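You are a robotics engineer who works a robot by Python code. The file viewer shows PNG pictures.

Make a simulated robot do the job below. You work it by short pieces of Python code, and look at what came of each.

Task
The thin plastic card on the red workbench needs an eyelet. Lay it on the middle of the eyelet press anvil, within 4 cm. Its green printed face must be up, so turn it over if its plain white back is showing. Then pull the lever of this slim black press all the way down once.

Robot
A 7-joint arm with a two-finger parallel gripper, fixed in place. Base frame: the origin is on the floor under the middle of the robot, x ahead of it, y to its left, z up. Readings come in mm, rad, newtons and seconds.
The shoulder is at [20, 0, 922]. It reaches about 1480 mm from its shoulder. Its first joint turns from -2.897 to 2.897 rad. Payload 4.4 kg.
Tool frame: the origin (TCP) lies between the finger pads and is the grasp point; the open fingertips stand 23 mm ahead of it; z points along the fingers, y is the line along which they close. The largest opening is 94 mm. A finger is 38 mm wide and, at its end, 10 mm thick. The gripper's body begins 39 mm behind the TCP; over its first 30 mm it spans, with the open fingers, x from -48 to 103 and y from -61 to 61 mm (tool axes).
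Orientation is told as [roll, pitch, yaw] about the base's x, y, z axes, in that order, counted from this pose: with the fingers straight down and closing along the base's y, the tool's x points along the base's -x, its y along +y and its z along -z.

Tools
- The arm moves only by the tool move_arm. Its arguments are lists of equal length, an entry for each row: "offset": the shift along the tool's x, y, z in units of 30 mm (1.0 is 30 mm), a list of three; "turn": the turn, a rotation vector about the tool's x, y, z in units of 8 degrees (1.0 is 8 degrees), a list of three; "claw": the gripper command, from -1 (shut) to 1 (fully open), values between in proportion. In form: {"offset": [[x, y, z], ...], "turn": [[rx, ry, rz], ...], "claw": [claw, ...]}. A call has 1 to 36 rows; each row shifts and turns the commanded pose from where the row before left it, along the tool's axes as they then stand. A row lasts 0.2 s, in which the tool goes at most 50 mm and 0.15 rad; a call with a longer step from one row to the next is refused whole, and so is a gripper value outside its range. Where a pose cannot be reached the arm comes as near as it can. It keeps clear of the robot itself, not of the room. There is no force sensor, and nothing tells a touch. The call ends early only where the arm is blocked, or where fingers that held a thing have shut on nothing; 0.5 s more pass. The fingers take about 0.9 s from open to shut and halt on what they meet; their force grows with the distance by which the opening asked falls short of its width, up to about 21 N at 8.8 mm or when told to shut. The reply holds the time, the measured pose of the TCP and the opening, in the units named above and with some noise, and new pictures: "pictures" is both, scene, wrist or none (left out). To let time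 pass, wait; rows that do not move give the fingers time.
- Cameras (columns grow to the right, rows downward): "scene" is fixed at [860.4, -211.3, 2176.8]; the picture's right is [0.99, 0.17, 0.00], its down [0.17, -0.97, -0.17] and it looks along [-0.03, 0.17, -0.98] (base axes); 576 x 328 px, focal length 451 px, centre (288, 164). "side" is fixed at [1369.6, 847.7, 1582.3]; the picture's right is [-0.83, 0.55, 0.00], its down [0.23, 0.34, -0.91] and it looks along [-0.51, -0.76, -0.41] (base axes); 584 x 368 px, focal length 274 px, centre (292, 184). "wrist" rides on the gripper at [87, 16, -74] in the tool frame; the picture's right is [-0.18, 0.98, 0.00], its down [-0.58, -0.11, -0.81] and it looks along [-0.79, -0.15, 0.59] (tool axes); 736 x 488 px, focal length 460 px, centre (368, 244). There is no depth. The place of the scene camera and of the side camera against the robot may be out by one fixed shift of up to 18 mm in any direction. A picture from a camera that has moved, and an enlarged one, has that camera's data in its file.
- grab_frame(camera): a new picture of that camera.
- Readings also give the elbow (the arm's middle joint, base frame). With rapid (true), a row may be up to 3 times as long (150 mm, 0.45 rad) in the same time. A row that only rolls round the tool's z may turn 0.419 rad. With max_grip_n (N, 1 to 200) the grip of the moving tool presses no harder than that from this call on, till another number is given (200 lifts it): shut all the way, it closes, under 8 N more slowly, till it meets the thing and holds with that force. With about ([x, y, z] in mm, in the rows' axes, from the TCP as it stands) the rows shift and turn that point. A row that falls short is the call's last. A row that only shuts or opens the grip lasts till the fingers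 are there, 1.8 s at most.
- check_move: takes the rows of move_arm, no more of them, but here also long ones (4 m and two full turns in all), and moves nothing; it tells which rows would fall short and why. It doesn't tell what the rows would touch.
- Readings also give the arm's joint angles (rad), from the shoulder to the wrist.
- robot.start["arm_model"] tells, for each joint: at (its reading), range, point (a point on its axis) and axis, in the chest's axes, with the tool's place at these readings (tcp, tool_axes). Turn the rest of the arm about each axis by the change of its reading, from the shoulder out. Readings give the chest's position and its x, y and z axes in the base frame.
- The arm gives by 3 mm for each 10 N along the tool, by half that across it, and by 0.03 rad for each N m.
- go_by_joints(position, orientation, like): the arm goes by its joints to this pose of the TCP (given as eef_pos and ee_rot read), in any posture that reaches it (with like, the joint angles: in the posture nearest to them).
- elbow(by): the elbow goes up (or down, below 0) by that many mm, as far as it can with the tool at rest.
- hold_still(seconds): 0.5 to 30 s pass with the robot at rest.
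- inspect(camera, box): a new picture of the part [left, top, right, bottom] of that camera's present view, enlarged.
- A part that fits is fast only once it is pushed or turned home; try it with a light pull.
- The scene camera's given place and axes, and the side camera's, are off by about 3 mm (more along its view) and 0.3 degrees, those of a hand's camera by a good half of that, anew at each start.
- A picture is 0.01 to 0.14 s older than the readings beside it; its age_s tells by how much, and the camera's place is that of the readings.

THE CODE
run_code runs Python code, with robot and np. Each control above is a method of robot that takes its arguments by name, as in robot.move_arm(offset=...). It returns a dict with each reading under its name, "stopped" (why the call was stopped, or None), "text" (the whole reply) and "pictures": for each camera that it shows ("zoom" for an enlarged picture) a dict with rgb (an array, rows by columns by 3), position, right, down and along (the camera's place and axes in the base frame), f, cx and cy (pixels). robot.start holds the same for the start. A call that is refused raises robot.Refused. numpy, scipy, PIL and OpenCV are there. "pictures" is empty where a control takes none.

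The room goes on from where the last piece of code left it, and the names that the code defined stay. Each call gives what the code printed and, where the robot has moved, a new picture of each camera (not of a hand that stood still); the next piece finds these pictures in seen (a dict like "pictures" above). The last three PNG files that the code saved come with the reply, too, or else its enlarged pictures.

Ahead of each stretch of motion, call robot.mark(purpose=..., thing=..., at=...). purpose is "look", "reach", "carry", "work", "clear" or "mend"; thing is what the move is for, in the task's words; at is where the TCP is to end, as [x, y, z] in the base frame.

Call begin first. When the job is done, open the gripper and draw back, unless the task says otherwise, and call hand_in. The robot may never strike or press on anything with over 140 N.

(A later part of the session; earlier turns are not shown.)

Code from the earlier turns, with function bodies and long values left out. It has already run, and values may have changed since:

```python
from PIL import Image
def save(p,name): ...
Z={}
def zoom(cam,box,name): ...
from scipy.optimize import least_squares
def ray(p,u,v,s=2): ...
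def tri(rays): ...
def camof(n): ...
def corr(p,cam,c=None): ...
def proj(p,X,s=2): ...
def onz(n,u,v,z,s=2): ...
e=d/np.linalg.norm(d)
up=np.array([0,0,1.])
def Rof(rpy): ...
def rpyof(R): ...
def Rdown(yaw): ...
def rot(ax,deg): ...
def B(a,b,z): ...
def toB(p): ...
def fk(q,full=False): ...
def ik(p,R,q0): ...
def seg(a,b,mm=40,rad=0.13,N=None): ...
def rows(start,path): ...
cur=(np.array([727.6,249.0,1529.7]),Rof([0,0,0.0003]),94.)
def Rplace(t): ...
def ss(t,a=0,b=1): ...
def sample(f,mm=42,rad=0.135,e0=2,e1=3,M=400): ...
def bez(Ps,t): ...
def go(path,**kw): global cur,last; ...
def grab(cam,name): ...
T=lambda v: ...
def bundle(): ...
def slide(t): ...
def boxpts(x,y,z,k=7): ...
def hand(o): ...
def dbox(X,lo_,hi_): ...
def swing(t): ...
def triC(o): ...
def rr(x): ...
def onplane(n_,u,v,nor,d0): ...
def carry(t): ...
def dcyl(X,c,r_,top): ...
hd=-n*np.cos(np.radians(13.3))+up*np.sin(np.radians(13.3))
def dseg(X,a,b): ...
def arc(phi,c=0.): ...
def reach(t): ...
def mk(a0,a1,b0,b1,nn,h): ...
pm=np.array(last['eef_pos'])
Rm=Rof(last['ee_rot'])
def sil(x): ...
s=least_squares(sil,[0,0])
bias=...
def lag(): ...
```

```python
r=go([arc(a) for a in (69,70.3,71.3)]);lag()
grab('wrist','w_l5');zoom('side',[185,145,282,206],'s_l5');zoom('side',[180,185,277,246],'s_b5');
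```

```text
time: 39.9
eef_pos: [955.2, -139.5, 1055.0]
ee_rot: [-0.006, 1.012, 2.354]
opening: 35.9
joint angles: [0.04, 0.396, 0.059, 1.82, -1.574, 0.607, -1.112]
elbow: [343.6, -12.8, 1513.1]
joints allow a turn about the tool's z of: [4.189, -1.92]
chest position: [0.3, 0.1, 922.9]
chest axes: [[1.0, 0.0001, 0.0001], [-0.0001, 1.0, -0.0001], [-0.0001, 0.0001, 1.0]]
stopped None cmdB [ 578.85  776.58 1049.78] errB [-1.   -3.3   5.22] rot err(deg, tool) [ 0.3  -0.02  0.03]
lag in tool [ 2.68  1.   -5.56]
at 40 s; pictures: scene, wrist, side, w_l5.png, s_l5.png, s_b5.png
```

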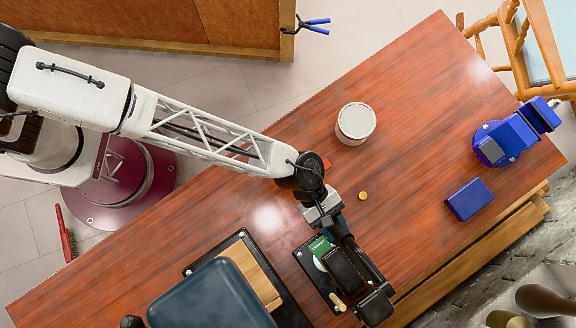

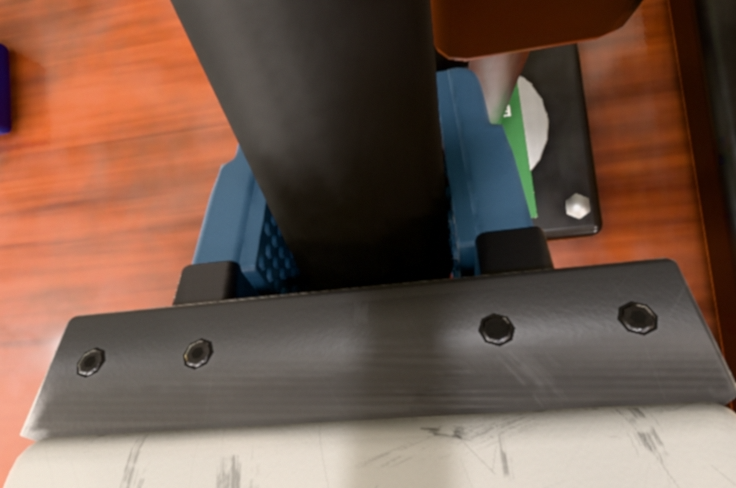

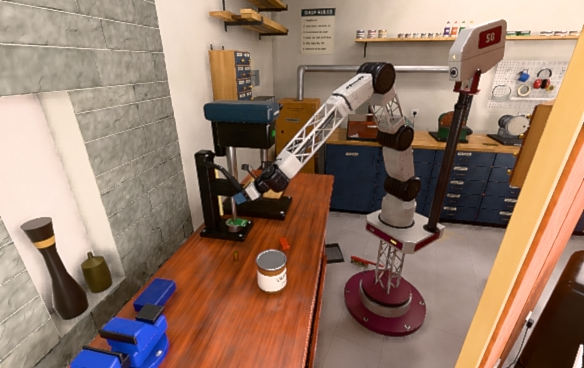

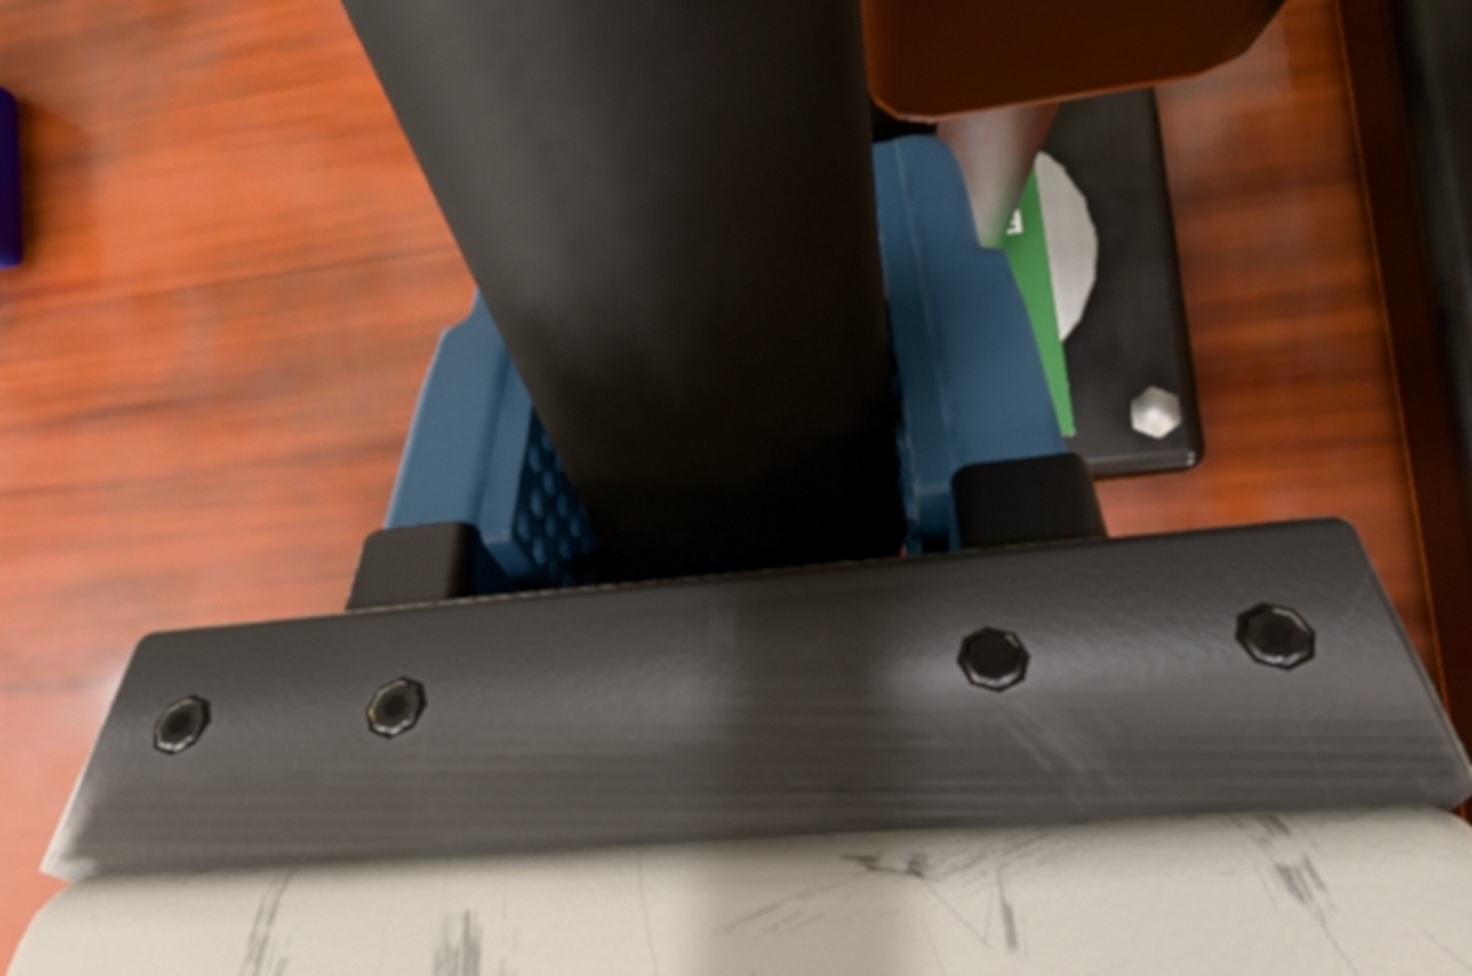

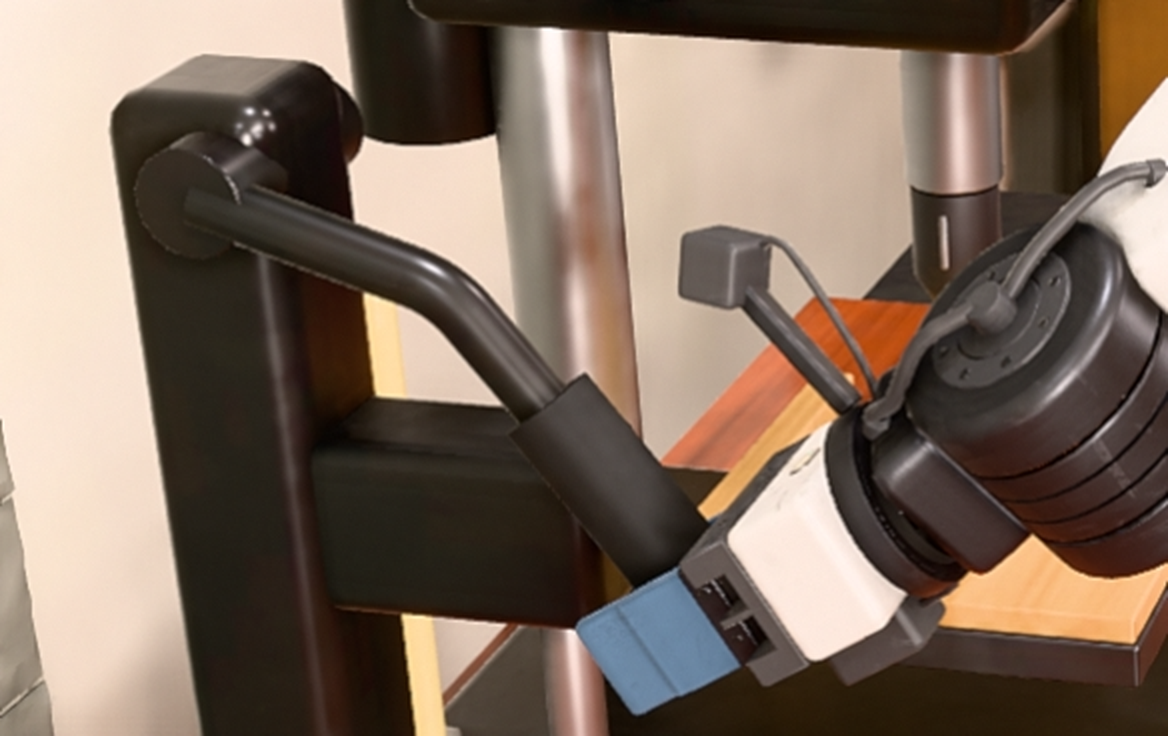

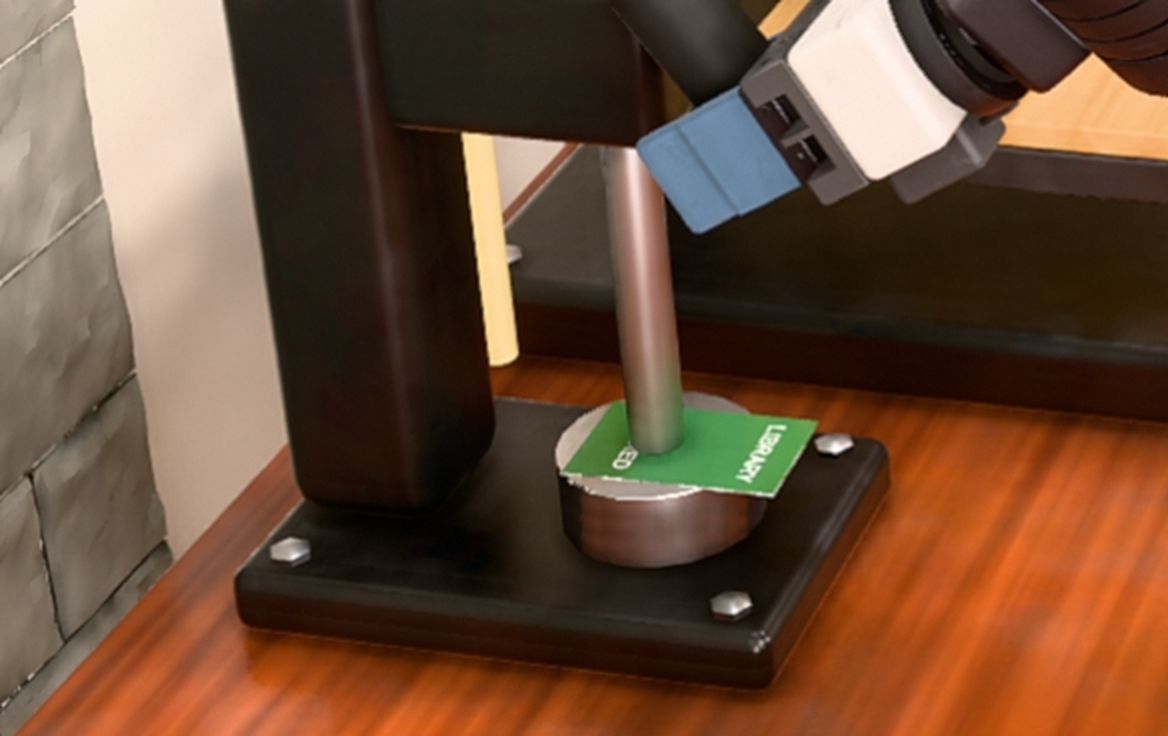

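```python
pc=corr(Z['s_b5'],'side')
a=np.linspace(0,2*np.pi,200)
for z in (888.9,889.7,891,892,929.7):
    uv=proj(pc,np.array([B(529.5+10.5*np.cos(t),839.7+10.5*np.sin(t),z) for t in a]));print(z,uv[:,1].max(),uv[:,0].min(),uv[:,0].max())
ims=[Image.fromarray(Z[k]['rgb'][185:260,270:390]).resize((720,450),Image.BICUBIC) for k in ('s_b4','s_b5')]
im=Image.new('RGB',(1440,450));im.paste(ims[0],(0,0));im.paste(ims[1],(720,0));im.save('cmp.png')
for k in ('s_b3','s_b4','s_b5'): print(k,Z[k]['rgb'][216:234,326:332].mean(1)[:,0].round())
```

```text
888.9 457.651849259406 630.9915794798985 685.4869500499251
889.7 455.8921687470476 630.8124627679451 685.3220033145717
891 453.03078960811877 630.521206031831 685.053788494584
892 450.8281278585075 630.2970004060132 684.8473206635457
929.7 366.75927610920246 621.7403881829234 676.9679348908796
s_b3 [129. 126. 125. 124.  99.  49.  18.  18.  23.  26.  32.  40.  49.  57.  64.  69.  74.  81.]
s_b4 [127. 126. 125. 123. 119. 115. 110. 106. 102.  93.  72.  53.  53.  58.  61.  64.  70.  78.]
s_b5 [127. 126. 125. 122. 119. 114. 110. 104. 100.  93.  71.  51.  54.  58.  62.  64.  70.  77.]
at 40 s; pictures: cmp.png
```

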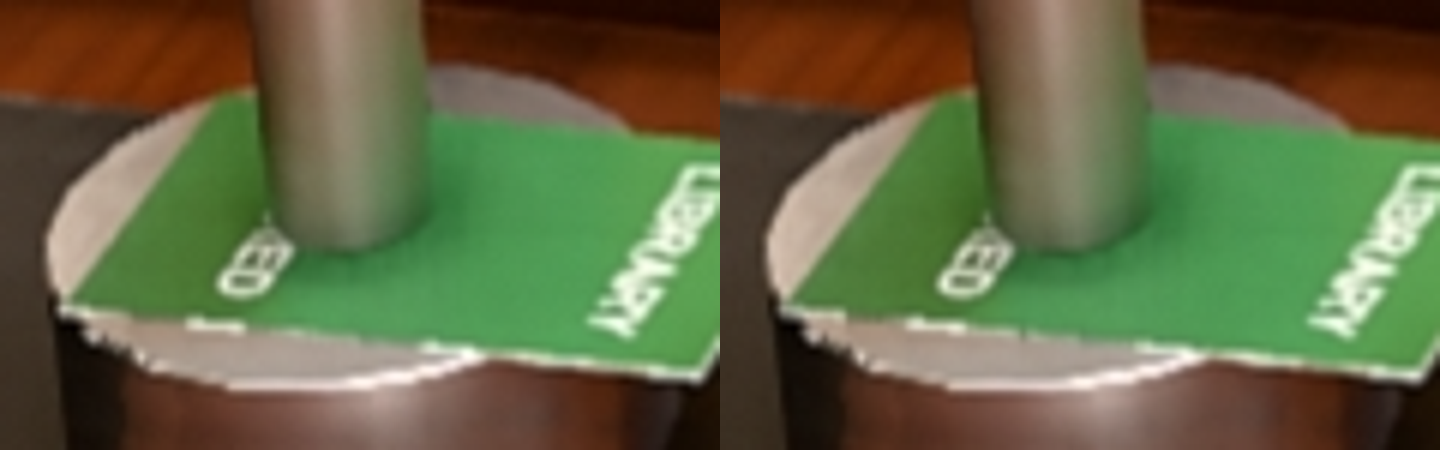

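```python
top=arc(3.6)
robot.mark(purpose='work',thing='lever of the eyelet press',at=top[0].tolist())
r=go(sample(lambda t:arc(71.3+(3.6-71.3)*t),mm=28,rad=0.125,e0=2,e1=3));lag()
if r['stopped'] is None:
    p0,Rc,_=cur;pe=p0+hd*110+up*70
    robot.mark(purpose='clear',thing='lever of the eyelet press',at=pe.tolist())
    r=go([(p0,Rc,66.)]+sample(lambda t:(p0+(pe-p0)*t,Rc,66+28*min(1,t*1.5)),mm=36,e0=2,e1=2))
zoom('side',[180,115,277,176],'s_l6');zoom('side',[180,185,277,246],'s_b6');zoom('scene',[275,222,371,277],'c_b6');
```

```text
time: 42.7
eef_pos: [929.0, -113.3, 1295.9]
ee_rot: [-0.001, -0.162, 2.356]
opening: 35.9
joint angles: [0.143, 0.494, -0.166, 1.408, 0.098, 1.536, -2.508]
elbow: [330.6, -42.5, 1524.6]
joints allow a turn about the tool's z of: [5.411, -0.349]
chest position: [0.3, -0.0, 922.9]
chest axes: [[1.0, 0.0, 0.0001], [0.0, 1.0, 0.0], [-0.0001, 0.0, 1.0]]
stopped None cmdB [ 578.85  738.57 1295.16] errB [-1.06 -2.34  0.74] rot err(deg, tool) [ 0.05  0.42 -0.07]
lag in tool [-2.44  1.06 -0.34]
time: 45.1
eef_pos: [853.2, -37.8, 1392.4]
ee_rot: [-0.003, -0.163, 2.354]
opening: 94.1
joint angles: [0.068, 0.367, -0.183, 1.459, 0.11, 1.623, -2.424]
elbow: [251.0, -15.4, 1562.9]
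joints allow a turn about the tool's z of: [5.411, -0.524]
chest position: [0.4, -0.0, 922.9]
chest axes: [[1.0, 0.0, 0.0], [0.0, 1.0, 0.0], [0.0, 0.0, 1.0]]
stopped None cmdB [ 578.85  631.52 1390.46] errB [-1.41 -2.28  1.94] rot err(deg, tool) [0.18 0.36 0.05]
at 45 s; pictures: scene, wrist, side, s_l6.png, s_b6.png, c_b6.png
```

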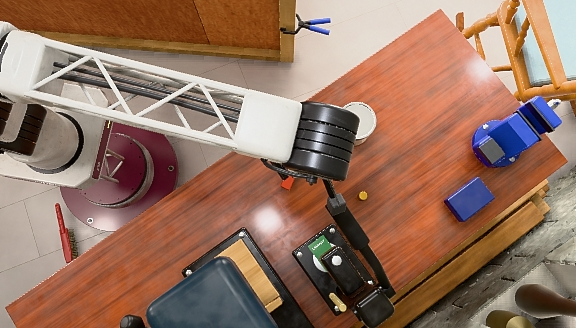

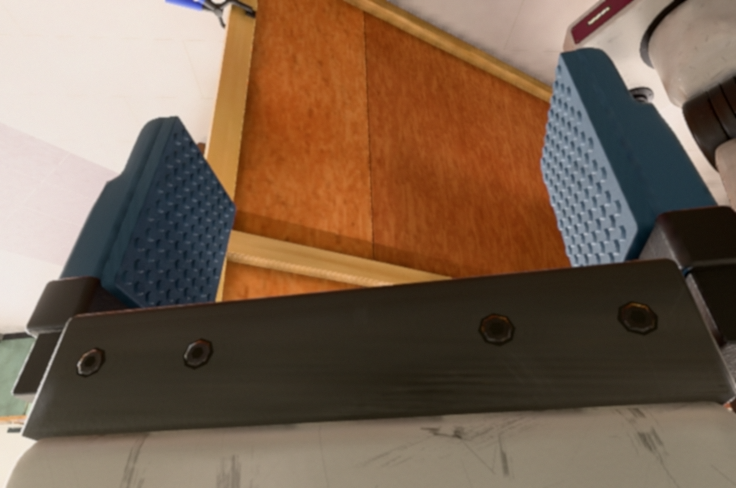

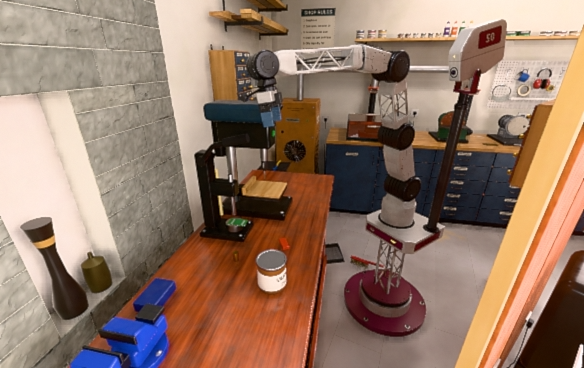

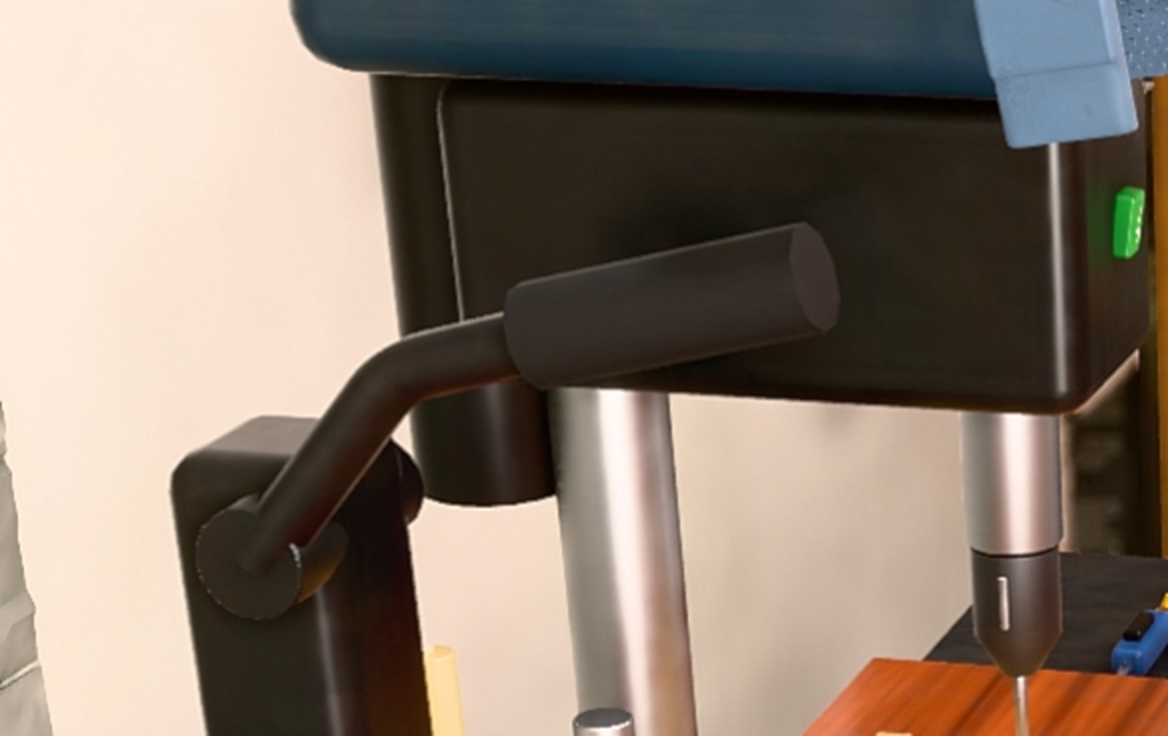

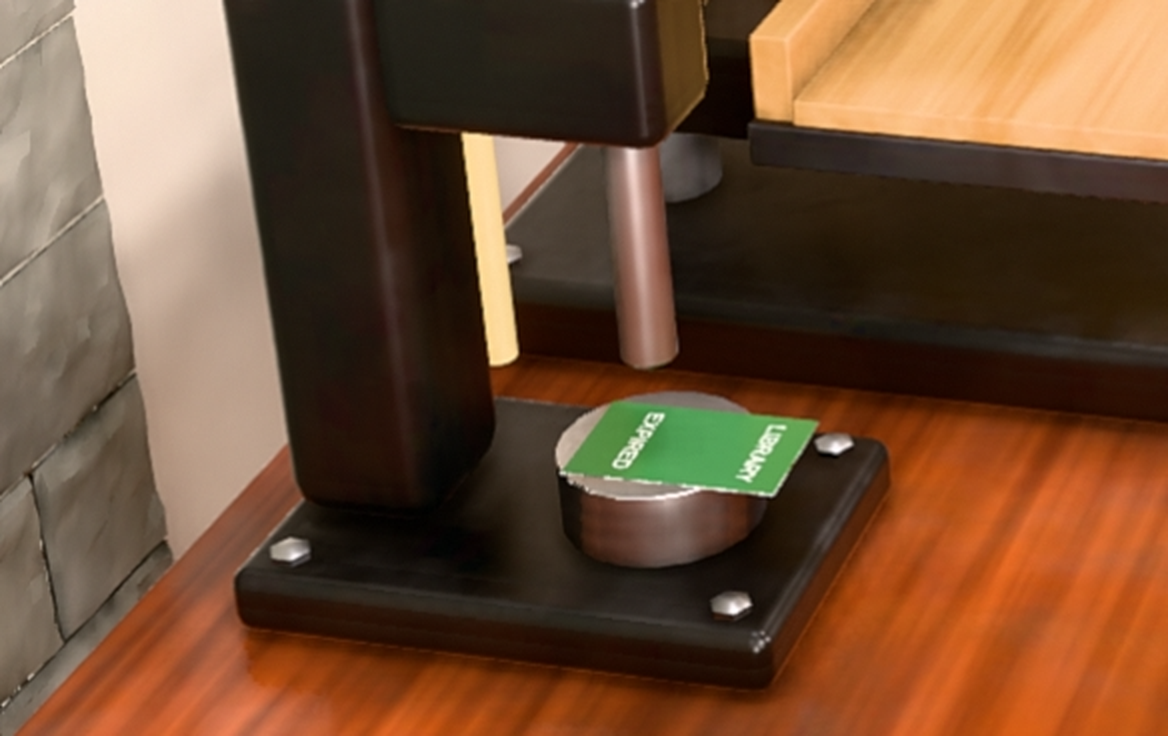

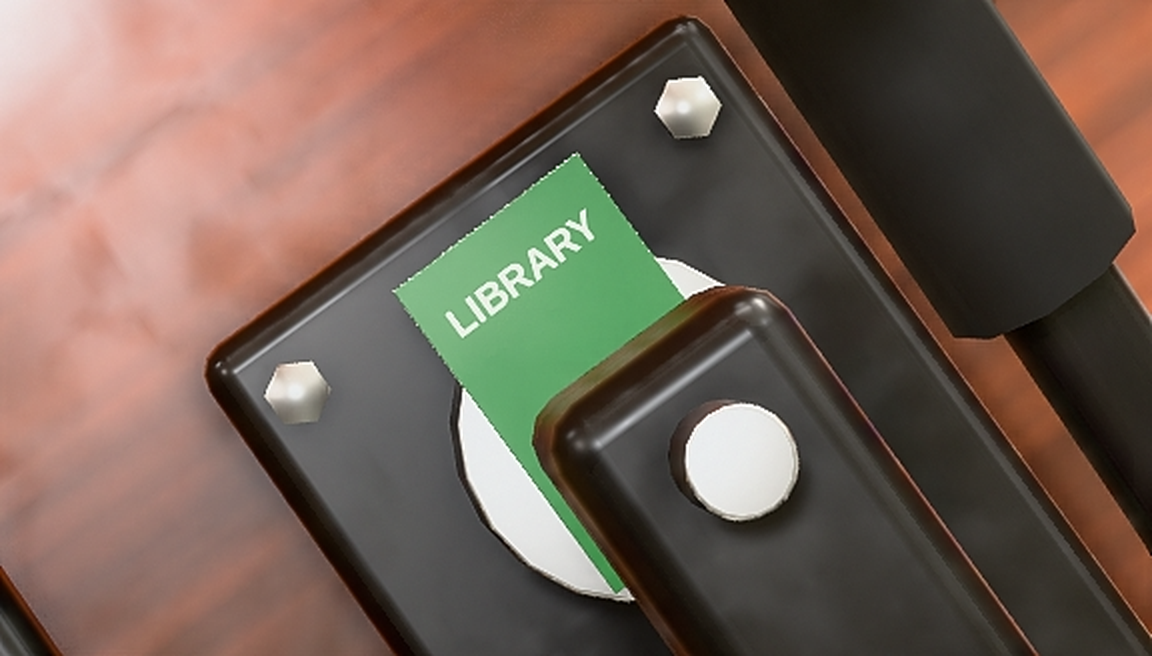

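Request:
hand_in()

```text
Handed in.
```

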